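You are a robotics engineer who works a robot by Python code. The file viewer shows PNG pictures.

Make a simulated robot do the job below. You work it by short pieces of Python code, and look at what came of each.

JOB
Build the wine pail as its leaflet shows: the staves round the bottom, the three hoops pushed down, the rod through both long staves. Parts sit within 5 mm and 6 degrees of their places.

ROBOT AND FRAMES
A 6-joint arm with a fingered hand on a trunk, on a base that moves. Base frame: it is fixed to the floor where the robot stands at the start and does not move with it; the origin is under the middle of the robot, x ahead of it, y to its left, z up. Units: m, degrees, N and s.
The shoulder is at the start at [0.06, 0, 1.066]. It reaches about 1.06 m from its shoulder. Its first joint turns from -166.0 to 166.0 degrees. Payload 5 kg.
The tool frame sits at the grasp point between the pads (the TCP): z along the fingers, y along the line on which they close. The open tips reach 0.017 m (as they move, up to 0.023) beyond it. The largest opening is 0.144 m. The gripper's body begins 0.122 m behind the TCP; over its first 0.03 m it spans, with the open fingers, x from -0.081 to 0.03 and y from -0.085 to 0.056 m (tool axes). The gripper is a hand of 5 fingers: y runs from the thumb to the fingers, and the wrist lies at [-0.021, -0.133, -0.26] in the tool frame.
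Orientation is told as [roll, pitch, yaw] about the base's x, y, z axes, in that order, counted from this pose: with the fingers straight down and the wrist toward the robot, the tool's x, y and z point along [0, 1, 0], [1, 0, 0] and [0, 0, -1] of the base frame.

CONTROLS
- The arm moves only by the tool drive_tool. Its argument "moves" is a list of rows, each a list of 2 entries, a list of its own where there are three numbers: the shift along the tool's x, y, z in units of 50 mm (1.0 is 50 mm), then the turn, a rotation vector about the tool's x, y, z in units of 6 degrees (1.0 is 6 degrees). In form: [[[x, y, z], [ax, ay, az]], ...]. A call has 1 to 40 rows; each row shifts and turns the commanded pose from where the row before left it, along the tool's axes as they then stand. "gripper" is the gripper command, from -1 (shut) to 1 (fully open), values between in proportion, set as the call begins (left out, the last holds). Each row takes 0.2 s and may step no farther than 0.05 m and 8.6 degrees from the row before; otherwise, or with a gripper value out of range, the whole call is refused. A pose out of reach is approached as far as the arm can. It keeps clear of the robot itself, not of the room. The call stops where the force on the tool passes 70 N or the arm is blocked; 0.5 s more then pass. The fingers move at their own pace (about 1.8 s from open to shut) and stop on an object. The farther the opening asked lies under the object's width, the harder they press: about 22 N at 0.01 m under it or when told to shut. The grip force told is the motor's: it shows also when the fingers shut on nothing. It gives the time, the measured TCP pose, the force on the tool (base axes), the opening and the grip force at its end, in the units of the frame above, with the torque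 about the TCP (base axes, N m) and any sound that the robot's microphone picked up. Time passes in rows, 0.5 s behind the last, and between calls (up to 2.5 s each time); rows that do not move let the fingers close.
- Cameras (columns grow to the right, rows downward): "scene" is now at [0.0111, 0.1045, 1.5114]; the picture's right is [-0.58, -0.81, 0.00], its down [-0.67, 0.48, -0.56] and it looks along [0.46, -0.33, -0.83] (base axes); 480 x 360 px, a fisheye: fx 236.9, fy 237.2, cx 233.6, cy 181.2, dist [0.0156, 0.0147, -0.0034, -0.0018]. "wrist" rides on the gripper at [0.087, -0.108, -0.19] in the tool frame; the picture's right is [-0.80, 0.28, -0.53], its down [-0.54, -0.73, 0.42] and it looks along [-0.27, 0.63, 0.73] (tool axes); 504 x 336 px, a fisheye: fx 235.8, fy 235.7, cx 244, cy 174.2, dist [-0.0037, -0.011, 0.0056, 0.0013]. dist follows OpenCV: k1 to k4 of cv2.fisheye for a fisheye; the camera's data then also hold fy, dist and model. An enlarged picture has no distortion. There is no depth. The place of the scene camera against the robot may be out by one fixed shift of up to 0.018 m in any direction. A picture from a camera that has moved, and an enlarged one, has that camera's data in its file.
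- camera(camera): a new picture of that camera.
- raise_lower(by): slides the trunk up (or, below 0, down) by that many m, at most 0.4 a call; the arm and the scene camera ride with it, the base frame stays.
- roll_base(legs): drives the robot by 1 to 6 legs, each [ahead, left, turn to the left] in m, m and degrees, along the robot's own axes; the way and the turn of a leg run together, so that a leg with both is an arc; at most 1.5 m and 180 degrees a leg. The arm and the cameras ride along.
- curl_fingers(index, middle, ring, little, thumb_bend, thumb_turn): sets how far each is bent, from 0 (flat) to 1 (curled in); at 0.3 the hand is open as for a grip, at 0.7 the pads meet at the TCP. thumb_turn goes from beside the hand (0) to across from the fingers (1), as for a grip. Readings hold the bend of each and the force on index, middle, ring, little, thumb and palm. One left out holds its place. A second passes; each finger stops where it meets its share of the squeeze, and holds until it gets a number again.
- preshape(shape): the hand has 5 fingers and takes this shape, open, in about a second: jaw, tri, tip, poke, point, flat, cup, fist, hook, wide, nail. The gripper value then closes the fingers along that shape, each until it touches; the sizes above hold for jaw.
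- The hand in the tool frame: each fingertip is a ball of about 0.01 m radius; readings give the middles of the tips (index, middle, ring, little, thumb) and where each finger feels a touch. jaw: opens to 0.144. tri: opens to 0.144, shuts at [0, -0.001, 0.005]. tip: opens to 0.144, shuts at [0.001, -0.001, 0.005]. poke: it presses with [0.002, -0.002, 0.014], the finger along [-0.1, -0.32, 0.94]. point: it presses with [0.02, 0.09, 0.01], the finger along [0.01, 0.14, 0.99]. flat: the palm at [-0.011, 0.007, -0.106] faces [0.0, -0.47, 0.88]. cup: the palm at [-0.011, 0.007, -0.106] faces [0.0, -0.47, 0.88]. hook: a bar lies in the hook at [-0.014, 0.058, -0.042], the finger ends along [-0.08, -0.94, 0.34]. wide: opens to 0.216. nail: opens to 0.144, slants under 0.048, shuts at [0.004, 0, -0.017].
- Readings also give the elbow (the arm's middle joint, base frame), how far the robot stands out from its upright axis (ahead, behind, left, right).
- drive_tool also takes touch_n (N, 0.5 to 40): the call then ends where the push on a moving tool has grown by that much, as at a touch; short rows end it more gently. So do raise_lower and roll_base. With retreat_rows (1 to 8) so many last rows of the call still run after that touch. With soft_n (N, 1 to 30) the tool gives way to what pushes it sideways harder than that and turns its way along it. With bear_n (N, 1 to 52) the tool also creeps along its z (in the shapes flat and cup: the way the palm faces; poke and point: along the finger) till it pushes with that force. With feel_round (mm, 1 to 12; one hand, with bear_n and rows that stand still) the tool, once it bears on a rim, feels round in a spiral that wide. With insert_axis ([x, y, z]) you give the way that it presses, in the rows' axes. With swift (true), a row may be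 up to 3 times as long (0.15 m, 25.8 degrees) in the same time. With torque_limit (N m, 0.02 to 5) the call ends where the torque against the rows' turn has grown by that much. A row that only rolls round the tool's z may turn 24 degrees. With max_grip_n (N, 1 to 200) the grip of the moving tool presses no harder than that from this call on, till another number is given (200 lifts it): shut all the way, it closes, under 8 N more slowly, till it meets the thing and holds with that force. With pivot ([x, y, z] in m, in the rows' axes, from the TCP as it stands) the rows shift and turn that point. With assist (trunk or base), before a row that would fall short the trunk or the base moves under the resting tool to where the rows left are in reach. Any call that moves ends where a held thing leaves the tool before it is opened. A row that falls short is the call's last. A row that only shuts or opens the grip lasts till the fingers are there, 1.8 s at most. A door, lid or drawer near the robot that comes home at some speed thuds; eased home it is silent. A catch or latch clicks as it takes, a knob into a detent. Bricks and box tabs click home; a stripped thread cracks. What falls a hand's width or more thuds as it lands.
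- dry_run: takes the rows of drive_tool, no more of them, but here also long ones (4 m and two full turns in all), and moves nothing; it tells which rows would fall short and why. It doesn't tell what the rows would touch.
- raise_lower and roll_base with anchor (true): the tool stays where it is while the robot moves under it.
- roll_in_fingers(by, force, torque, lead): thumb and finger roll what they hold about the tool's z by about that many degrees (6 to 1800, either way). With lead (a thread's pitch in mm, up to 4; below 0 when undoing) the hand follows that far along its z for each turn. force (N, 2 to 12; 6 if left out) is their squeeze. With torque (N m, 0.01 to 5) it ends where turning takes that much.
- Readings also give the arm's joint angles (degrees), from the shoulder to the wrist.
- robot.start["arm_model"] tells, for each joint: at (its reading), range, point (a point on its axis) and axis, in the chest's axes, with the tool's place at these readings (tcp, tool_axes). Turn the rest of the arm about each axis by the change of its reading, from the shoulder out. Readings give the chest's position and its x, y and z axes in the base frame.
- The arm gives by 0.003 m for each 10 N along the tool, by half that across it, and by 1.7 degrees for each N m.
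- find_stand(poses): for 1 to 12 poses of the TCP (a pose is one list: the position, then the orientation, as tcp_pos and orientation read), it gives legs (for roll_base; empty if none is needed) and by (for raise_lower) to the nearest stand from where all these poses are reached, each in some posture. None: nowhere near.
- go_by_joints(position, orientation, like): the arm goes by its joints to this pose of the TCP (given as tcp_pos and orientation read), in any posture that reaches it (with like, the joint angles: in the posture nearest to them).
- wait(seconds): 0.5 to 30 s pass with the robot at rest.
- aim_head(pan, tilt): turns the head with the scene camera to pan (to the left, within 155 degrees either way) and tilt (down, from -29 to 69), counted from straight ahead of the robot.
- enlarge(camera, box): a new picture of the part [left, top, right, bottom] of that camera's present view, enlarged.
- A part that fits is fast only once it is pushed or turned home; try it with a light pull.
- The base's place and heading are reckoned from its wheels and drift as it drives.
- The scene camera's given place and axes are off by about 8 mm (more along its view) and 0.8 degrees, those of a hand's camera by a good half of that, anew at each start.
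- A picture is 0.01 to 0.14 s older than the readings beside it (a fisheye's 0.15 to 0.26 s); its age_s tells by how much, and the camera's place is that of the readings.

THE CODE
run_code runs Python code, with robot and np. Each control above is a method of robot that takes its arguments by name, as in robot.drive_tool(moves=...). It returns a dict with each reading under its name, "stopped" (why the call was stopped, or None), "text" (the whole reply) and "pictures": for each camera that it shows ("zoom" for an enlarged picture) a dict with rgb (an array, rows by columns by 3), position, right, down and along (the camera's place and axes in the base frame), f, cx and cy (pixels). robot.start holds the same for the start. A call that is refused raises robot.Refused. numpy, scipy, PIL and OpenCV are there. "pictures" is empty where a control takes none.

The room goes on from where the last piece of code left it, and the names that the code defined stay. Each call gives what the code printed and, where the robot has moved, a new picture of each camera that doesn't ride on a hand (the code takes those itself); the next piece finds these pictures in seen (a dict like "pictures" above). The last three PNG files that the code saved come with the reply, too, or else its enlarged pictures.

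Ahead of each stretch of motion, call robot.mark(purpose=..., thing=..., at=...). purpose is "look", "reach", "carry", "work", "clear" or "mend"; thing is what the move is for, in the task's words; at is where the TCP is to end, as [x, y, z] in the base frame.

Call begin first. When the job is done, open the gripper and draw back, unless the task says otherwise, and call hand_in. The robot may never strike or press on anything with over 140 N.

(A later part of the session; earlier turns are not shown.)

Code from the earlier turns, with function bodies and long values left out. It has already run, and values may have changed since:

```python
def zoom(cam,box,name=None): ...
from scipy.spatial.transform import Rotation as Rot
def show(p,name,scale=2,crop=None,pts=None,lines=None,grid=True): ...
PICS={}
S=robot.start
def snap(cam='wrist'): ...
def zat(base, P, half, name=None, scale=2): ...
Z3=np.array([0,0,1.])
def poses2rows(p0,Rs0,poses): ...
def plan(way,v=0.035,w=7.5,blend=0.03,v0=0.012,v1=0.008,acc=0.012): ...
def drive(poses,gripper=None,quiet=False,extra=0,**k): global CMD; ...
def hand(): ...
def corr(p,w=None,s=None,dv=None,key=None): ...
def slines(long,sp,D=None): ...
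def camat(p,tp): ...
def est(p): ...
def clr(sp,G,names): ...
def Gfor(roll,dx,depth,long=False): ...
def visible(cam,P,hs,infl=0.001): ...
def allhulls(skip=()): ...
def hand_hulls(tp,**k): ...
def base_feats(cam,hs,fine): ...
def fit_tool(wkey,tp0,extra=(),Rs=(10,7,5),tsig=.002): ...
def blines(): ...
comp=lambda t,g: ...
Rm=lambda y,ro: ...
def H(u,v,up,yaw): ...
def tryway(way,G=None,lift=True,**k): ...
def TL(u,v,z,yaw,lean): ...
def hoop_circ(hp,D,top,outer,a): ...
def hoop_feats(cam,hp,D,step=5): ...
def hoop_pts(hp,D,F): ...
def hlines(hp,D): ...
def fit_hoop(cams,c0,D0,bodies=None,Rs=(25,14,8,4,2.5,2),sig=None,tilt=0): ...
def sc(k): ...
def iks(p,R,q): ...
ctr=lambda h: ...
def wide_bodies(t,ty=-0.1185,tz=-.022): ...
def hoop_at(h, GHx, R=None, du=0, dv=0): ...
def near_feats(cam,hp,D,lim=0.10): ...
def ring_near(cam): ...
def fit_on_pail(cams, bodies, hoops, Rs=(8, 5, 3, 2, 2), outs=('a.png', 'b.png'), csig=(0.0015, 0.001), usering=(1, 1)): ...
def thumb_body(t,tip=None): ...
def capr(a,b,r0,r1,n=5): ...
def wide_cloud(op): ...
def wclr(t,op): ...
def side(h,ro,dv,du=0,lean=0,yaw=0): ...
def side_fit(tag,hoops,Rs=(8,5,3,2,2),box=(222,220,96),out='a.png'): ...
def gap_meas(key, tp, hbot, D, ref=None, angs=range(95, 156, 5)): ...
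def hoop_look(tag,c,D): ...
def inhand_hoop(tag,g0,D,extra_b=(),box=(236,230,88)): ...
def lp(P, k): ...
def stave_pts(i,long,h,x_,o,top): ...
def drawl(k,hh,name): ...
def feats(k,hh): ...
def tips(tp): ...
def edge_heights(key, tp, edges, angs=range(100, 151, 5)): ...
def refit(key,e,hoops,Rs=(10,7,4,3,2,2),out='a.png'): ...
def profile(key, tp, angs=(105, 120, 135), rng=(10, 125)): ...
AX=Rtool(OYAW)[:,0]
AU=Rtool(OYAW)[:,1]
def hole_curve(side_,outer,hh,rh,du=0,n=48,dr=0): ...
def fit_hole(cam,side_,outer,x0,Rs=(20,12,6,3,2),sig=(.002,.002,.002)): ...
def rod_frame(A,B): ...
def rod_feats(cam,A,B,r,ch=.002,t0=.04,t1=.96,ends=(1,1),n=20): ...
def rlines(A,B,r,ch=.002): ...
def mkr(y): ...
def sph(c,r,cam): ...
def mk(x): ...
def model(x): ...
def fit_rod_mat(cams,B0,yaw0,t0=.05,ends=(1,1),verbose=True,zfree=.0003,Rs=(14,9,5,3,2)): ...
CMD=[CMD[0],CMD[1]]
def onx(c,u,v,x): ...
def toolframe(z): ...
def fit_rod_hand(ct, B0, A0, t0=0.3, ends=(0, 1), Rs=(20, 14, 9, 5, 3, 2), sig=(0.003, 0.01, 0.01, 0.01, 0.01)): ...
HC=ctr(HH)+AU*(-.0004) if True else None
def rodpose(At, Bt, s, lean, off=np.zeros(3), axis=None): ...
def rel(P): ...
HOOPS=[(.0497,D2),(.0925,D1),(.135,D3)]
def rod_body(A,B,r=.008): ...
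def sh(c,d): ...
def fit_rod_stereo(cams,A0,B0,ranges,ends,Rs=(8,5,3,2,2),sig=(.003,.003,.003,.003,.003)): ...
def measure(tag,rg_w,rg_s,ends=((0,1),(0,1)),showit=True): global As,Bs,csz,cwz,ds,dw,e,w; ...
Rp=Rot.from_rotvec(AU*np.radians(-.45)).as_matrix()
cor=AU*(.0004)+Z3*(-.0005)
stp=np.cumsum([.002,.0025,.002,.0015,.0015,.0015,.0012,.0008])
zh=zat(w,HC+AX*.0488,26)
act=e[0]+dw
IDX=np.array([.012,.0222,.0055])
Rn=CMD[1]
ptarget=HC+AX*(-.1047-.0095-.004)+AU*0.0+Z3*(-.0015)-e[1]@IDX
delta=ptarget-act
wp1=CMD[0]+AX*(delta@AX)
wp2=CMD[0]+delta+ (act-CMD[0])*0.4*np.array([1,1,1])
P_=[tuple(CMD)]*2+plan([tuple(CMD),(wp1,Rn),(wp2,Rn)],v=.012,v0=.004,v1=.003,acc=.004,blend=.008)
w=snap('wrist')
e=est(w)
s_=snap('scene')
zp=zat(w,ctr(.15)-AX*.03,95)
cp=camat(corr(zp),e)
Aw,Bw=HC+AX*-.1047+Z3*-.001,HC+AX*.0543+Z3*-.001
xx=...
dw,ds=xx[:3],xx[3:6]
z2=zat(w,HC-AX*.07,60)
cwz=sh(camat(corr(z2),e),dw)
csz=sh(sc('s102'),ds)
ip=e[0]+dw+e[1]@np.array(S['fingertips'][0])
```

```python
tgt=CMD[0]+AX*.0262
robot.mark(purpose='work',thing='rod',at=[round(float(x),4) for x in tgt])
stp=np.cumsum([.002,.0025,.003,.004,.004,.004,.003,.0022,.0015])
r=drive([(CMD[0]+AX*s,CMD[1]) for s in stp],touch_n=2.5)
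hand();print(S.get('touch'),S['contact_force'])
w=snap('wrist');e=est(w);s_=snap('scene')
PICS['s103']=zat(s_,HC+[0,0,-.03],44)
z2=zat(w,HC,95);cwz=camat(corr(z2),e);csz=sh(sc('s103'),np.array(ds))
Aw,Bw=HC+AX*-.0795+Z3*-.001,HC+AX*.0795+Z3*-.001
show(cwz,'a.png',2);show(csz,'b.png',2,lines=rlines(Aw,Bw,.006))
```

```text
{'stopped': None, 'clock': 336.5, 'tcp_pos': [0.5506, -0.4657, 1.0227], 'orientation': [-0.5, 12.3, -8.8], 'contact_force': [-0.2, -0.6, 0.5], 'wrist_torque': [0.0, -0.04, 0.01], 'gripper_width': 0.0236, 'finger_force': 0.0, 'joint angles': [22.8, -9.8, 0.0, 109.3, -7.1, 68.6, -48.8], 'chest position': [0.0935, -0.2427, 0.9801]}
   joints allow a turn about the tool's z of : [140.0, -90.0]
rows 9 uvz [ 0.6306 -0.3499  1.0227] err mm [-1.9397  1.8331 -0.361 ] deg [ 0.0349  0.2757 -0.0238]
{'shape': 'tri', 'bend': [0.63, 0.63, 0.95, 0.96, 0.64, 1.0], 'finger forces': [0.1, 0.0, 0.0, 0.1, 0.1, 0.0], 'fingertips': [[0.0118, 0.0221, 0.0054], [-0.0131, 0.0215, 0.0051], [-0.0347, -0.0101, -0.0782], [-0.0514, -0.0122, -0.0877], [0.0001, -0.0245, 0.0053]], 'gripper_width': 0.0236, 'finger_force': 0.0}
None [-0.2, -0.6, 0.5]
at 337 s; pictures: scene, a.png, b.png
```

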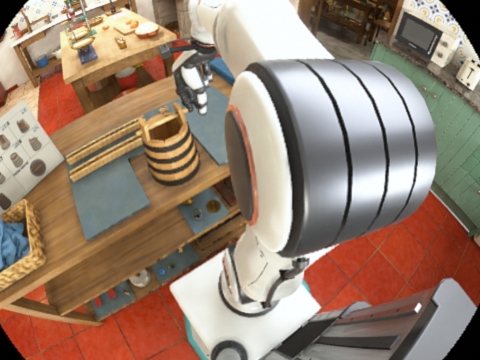

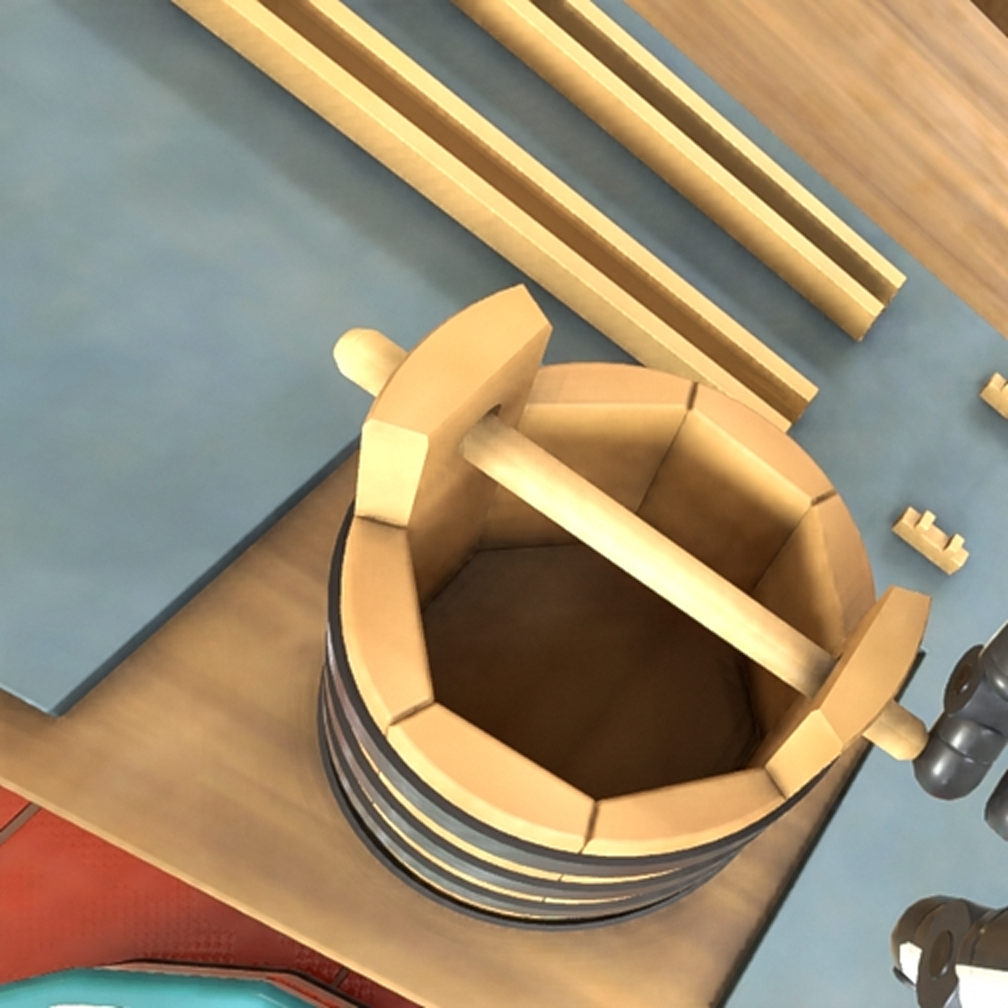

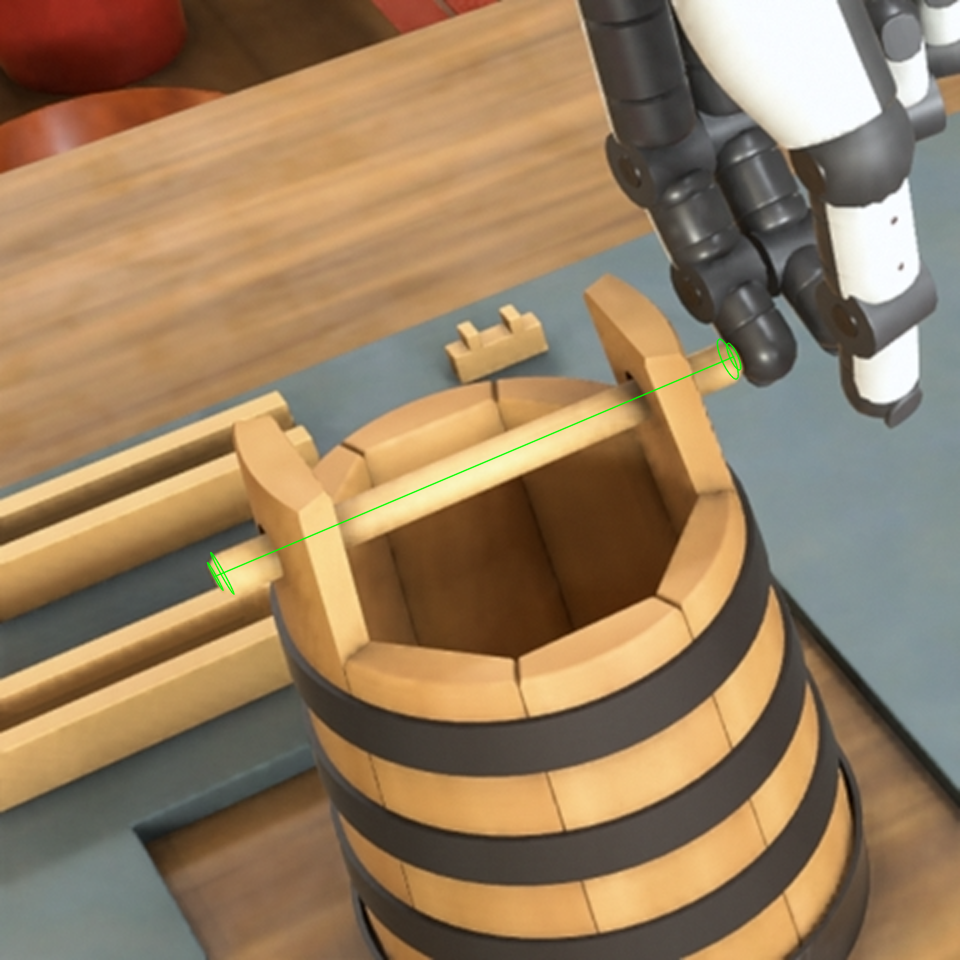

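```python
As,Bs=fit_rod_stereo([cwz,csz],Aw,Bw,[(.25,.75),(.25,.75)],[(0,1),(0,1)])
print(rel(As),rel(Bs))
end=CMD[0]-AX*.15+Z3*.08
way=[(CMD[0]-AX*.05,CMD[1]),(end,CMD[1])]
P_=plan([tuple(CMD)]+way,v=.028,v0=.008,v1=.008,acc=.008,blend=.03)
print(robot.dry_run(moves=poses2rows(CMD[0],CMD[1],P_))['text'][:60])
robot.mark(purpose='clear',thing='rod',at=[round(float(x),4) for x in end])
r=drive(P_,gripper=1.0,extra=1,max_grip_n=200)
hand()
w=snap('wrist');e=est(w);s_=snap('scene')
PICS['s104']=zat(s_,ctr(.11),50)
zp=zat(w,ctr(.11),55);cp=camat(corr(zp),e)
show(sc('s104'),'s104.png',2);show(cp,'w104.png',2)
```

```text
edge pts 133 median |r| px 0.24 inliers 0.97
[ -2.71 -80.05   0.28] [-2.17 78.94 -0.81]
every row is in reach
fingertips at the last pose, as now be
{'stopped': None, 'clock': 339.4, 'tcp_pos': [0.5217, -0.6138, 1.1021], 'orientation': [-0.5, 12.3, -8.8], 'contact_force': [0.1, -0.3, -0.1], 'wrist_torque': [0.0, 0.0, -0.03], 'gripper_width': 0.1375, 'finger_force': 0.1, 'joint angles': [40.0, 3.6, 0.0, 84.1, -9.0, 88.1, -70.8], 'chest position': [0.0936, -0.2432, 0.9801]}
   joints allow a turn about the tool's z of : [140.0, -60.0]
rows 10 uvz [ 0.631  -0.5008  1.1021] err mm [-1.0628  0.7478 -0.961 ] deg [ 0.0349  0.2757 -0.0238]
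{'shape': 'tri', 'bend': [0.3, 0.3, 0.95, 0.96, 0.32, 0.97], 'finger forces': [0.0, 0.0, 0.1, 0.0, 0.1, 0.0], 'fingertips': [[0.0117, 0.0821, 0.0048], [-0.0123, 0.0822, 0.0051], [-0.0347, -0.0101, -0.0782], [-0.0514, -0.0122, -0.0877], [0.0001, -0.0828, 0.0031]], 'gripper_width': 0.1375, 'finger_force': 0.1}
at 340 s; pictures: scene, s104.png, w104.png
```

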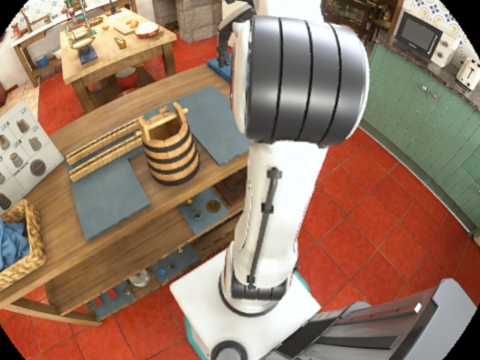

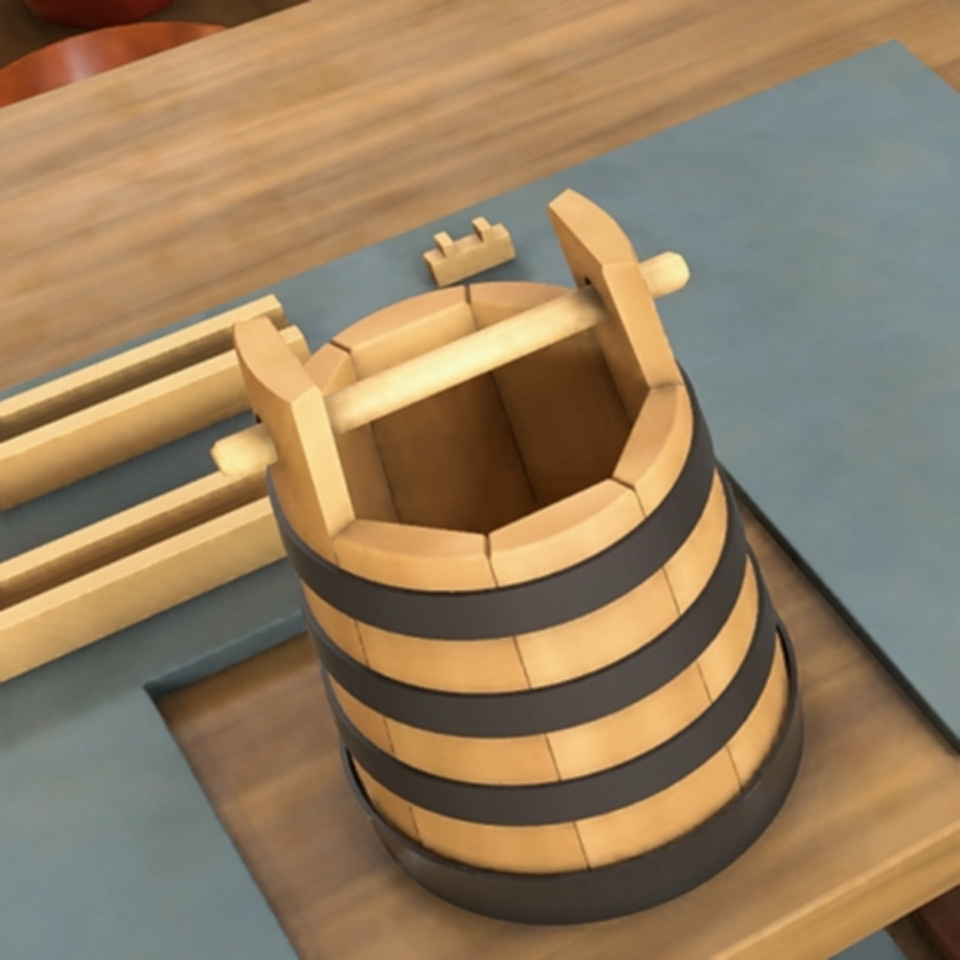

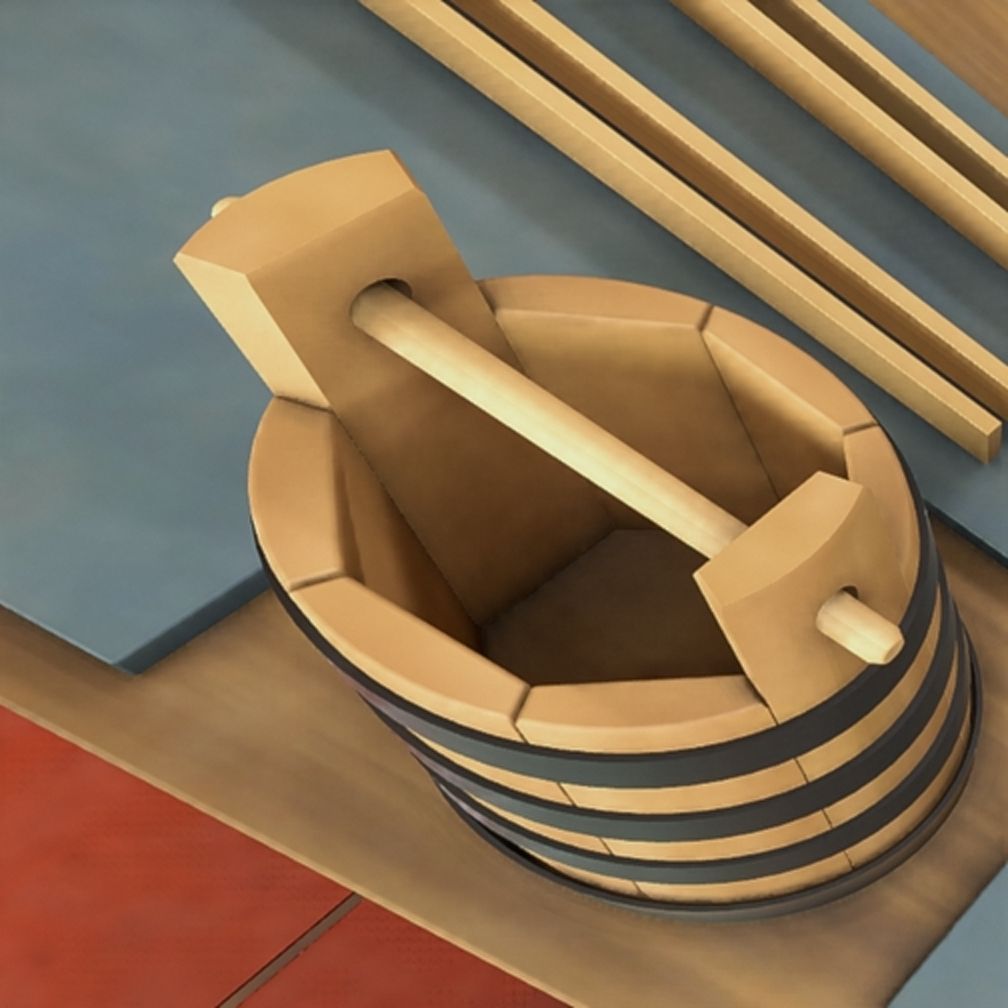

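```python
cs,hs,xx=fit_on_pail([cp,sc('s104')],[[rod_body(Aw,Bw)],[rod_body(Aw,Bw)]],HOOPS,outs=('a0.png','b0.png'),csig=(.002,.001))
As,Bs=fit_rod_stereo(cs,Aw,Bw,[(.3,.75),(.25,.75)],[(1,0),(1,1)])
print(rel(As),rel(Bs))
show(cs[1],'b.png',2,lines=rlines(As,Bs,.006)+slines() if False else rlines(As,Bs,.006))
lf=zoom('scene',[0,95,100,215]);show(lf,'lf.png',2)
show(w,'w104f.png',2)
```

```text
edge pts 653 median |r| px 0.24 inliers 0.98
cam shifts [array([ 2.6,  0.4, -1. ]), array([ 0.9, -0. ,  0.3])]
hoop: off [-0.1  0.1] top at h 68.2 far side up 0.3 deg, left side up 0.1 deg
hoop: off [-0.  0.] top at h 110.7 far side up 0.3 deg, left side up 0.1 deg
hoop: off [ 0.1 -0.1] top at h 153.2 far side up 0.2 deg, left side up -0.0 deg
edge pts 141 median |r| px 0.01 inliers 1.00
[ -0.4  -79.7   -1.91] [-0.4  79.3  -2.07]
at 342 s; pictures: b.png, lf.png, w104f.png
```

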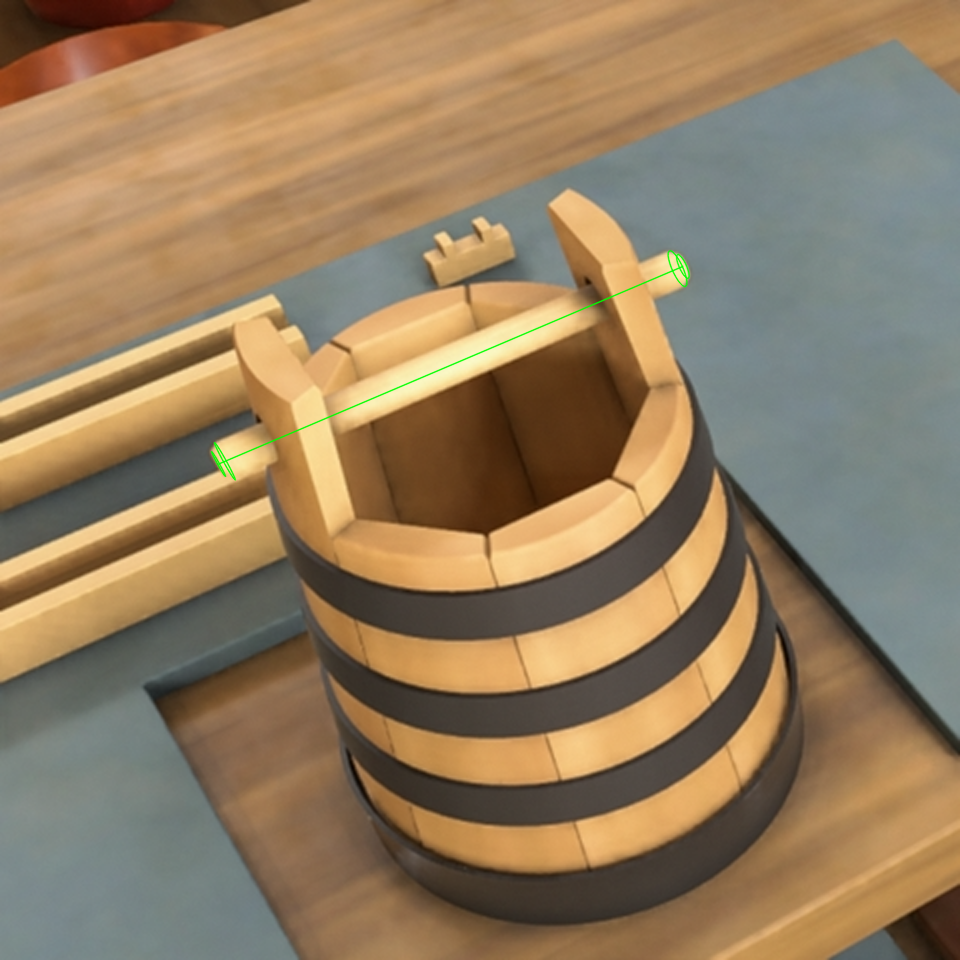

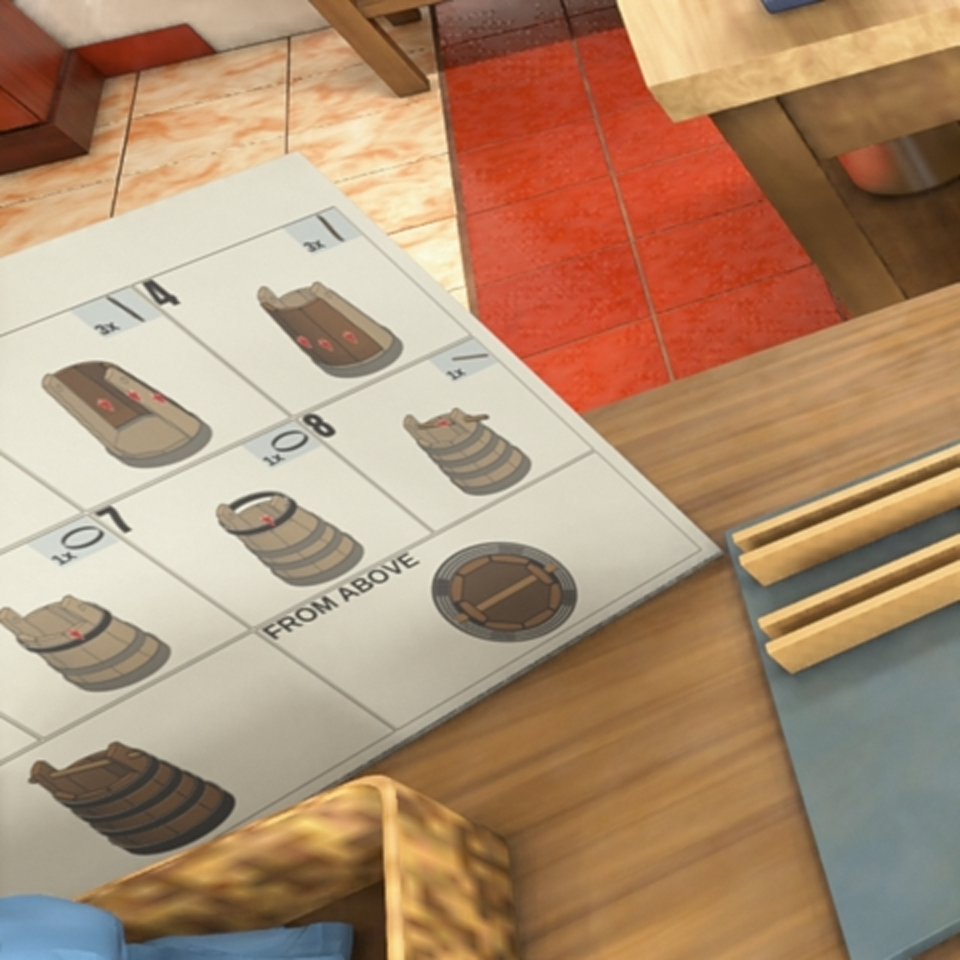

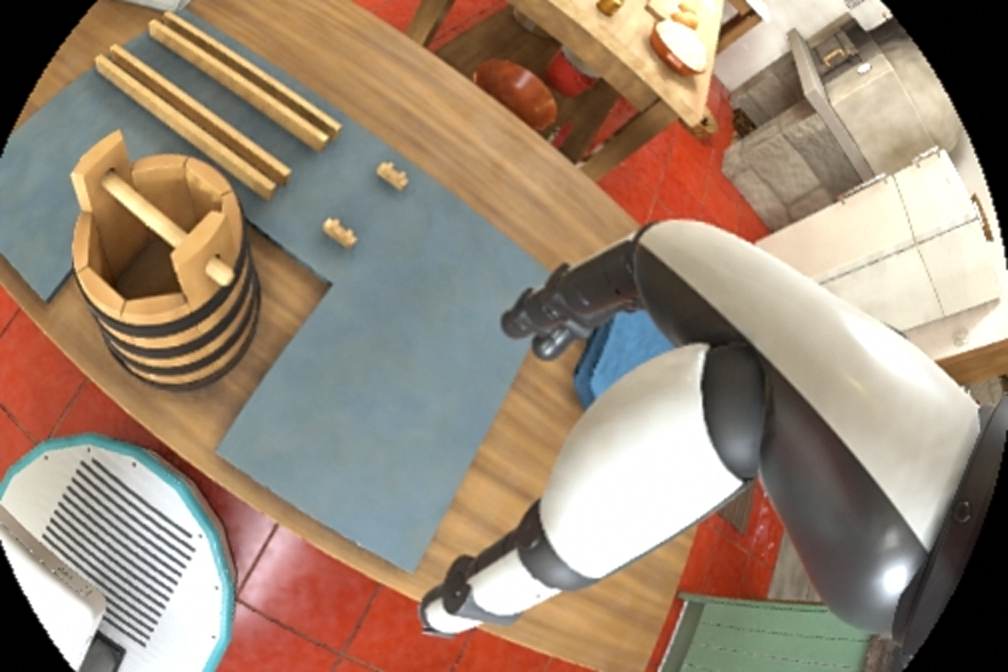

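Request:
hand_in()

```text
Handed in.
```

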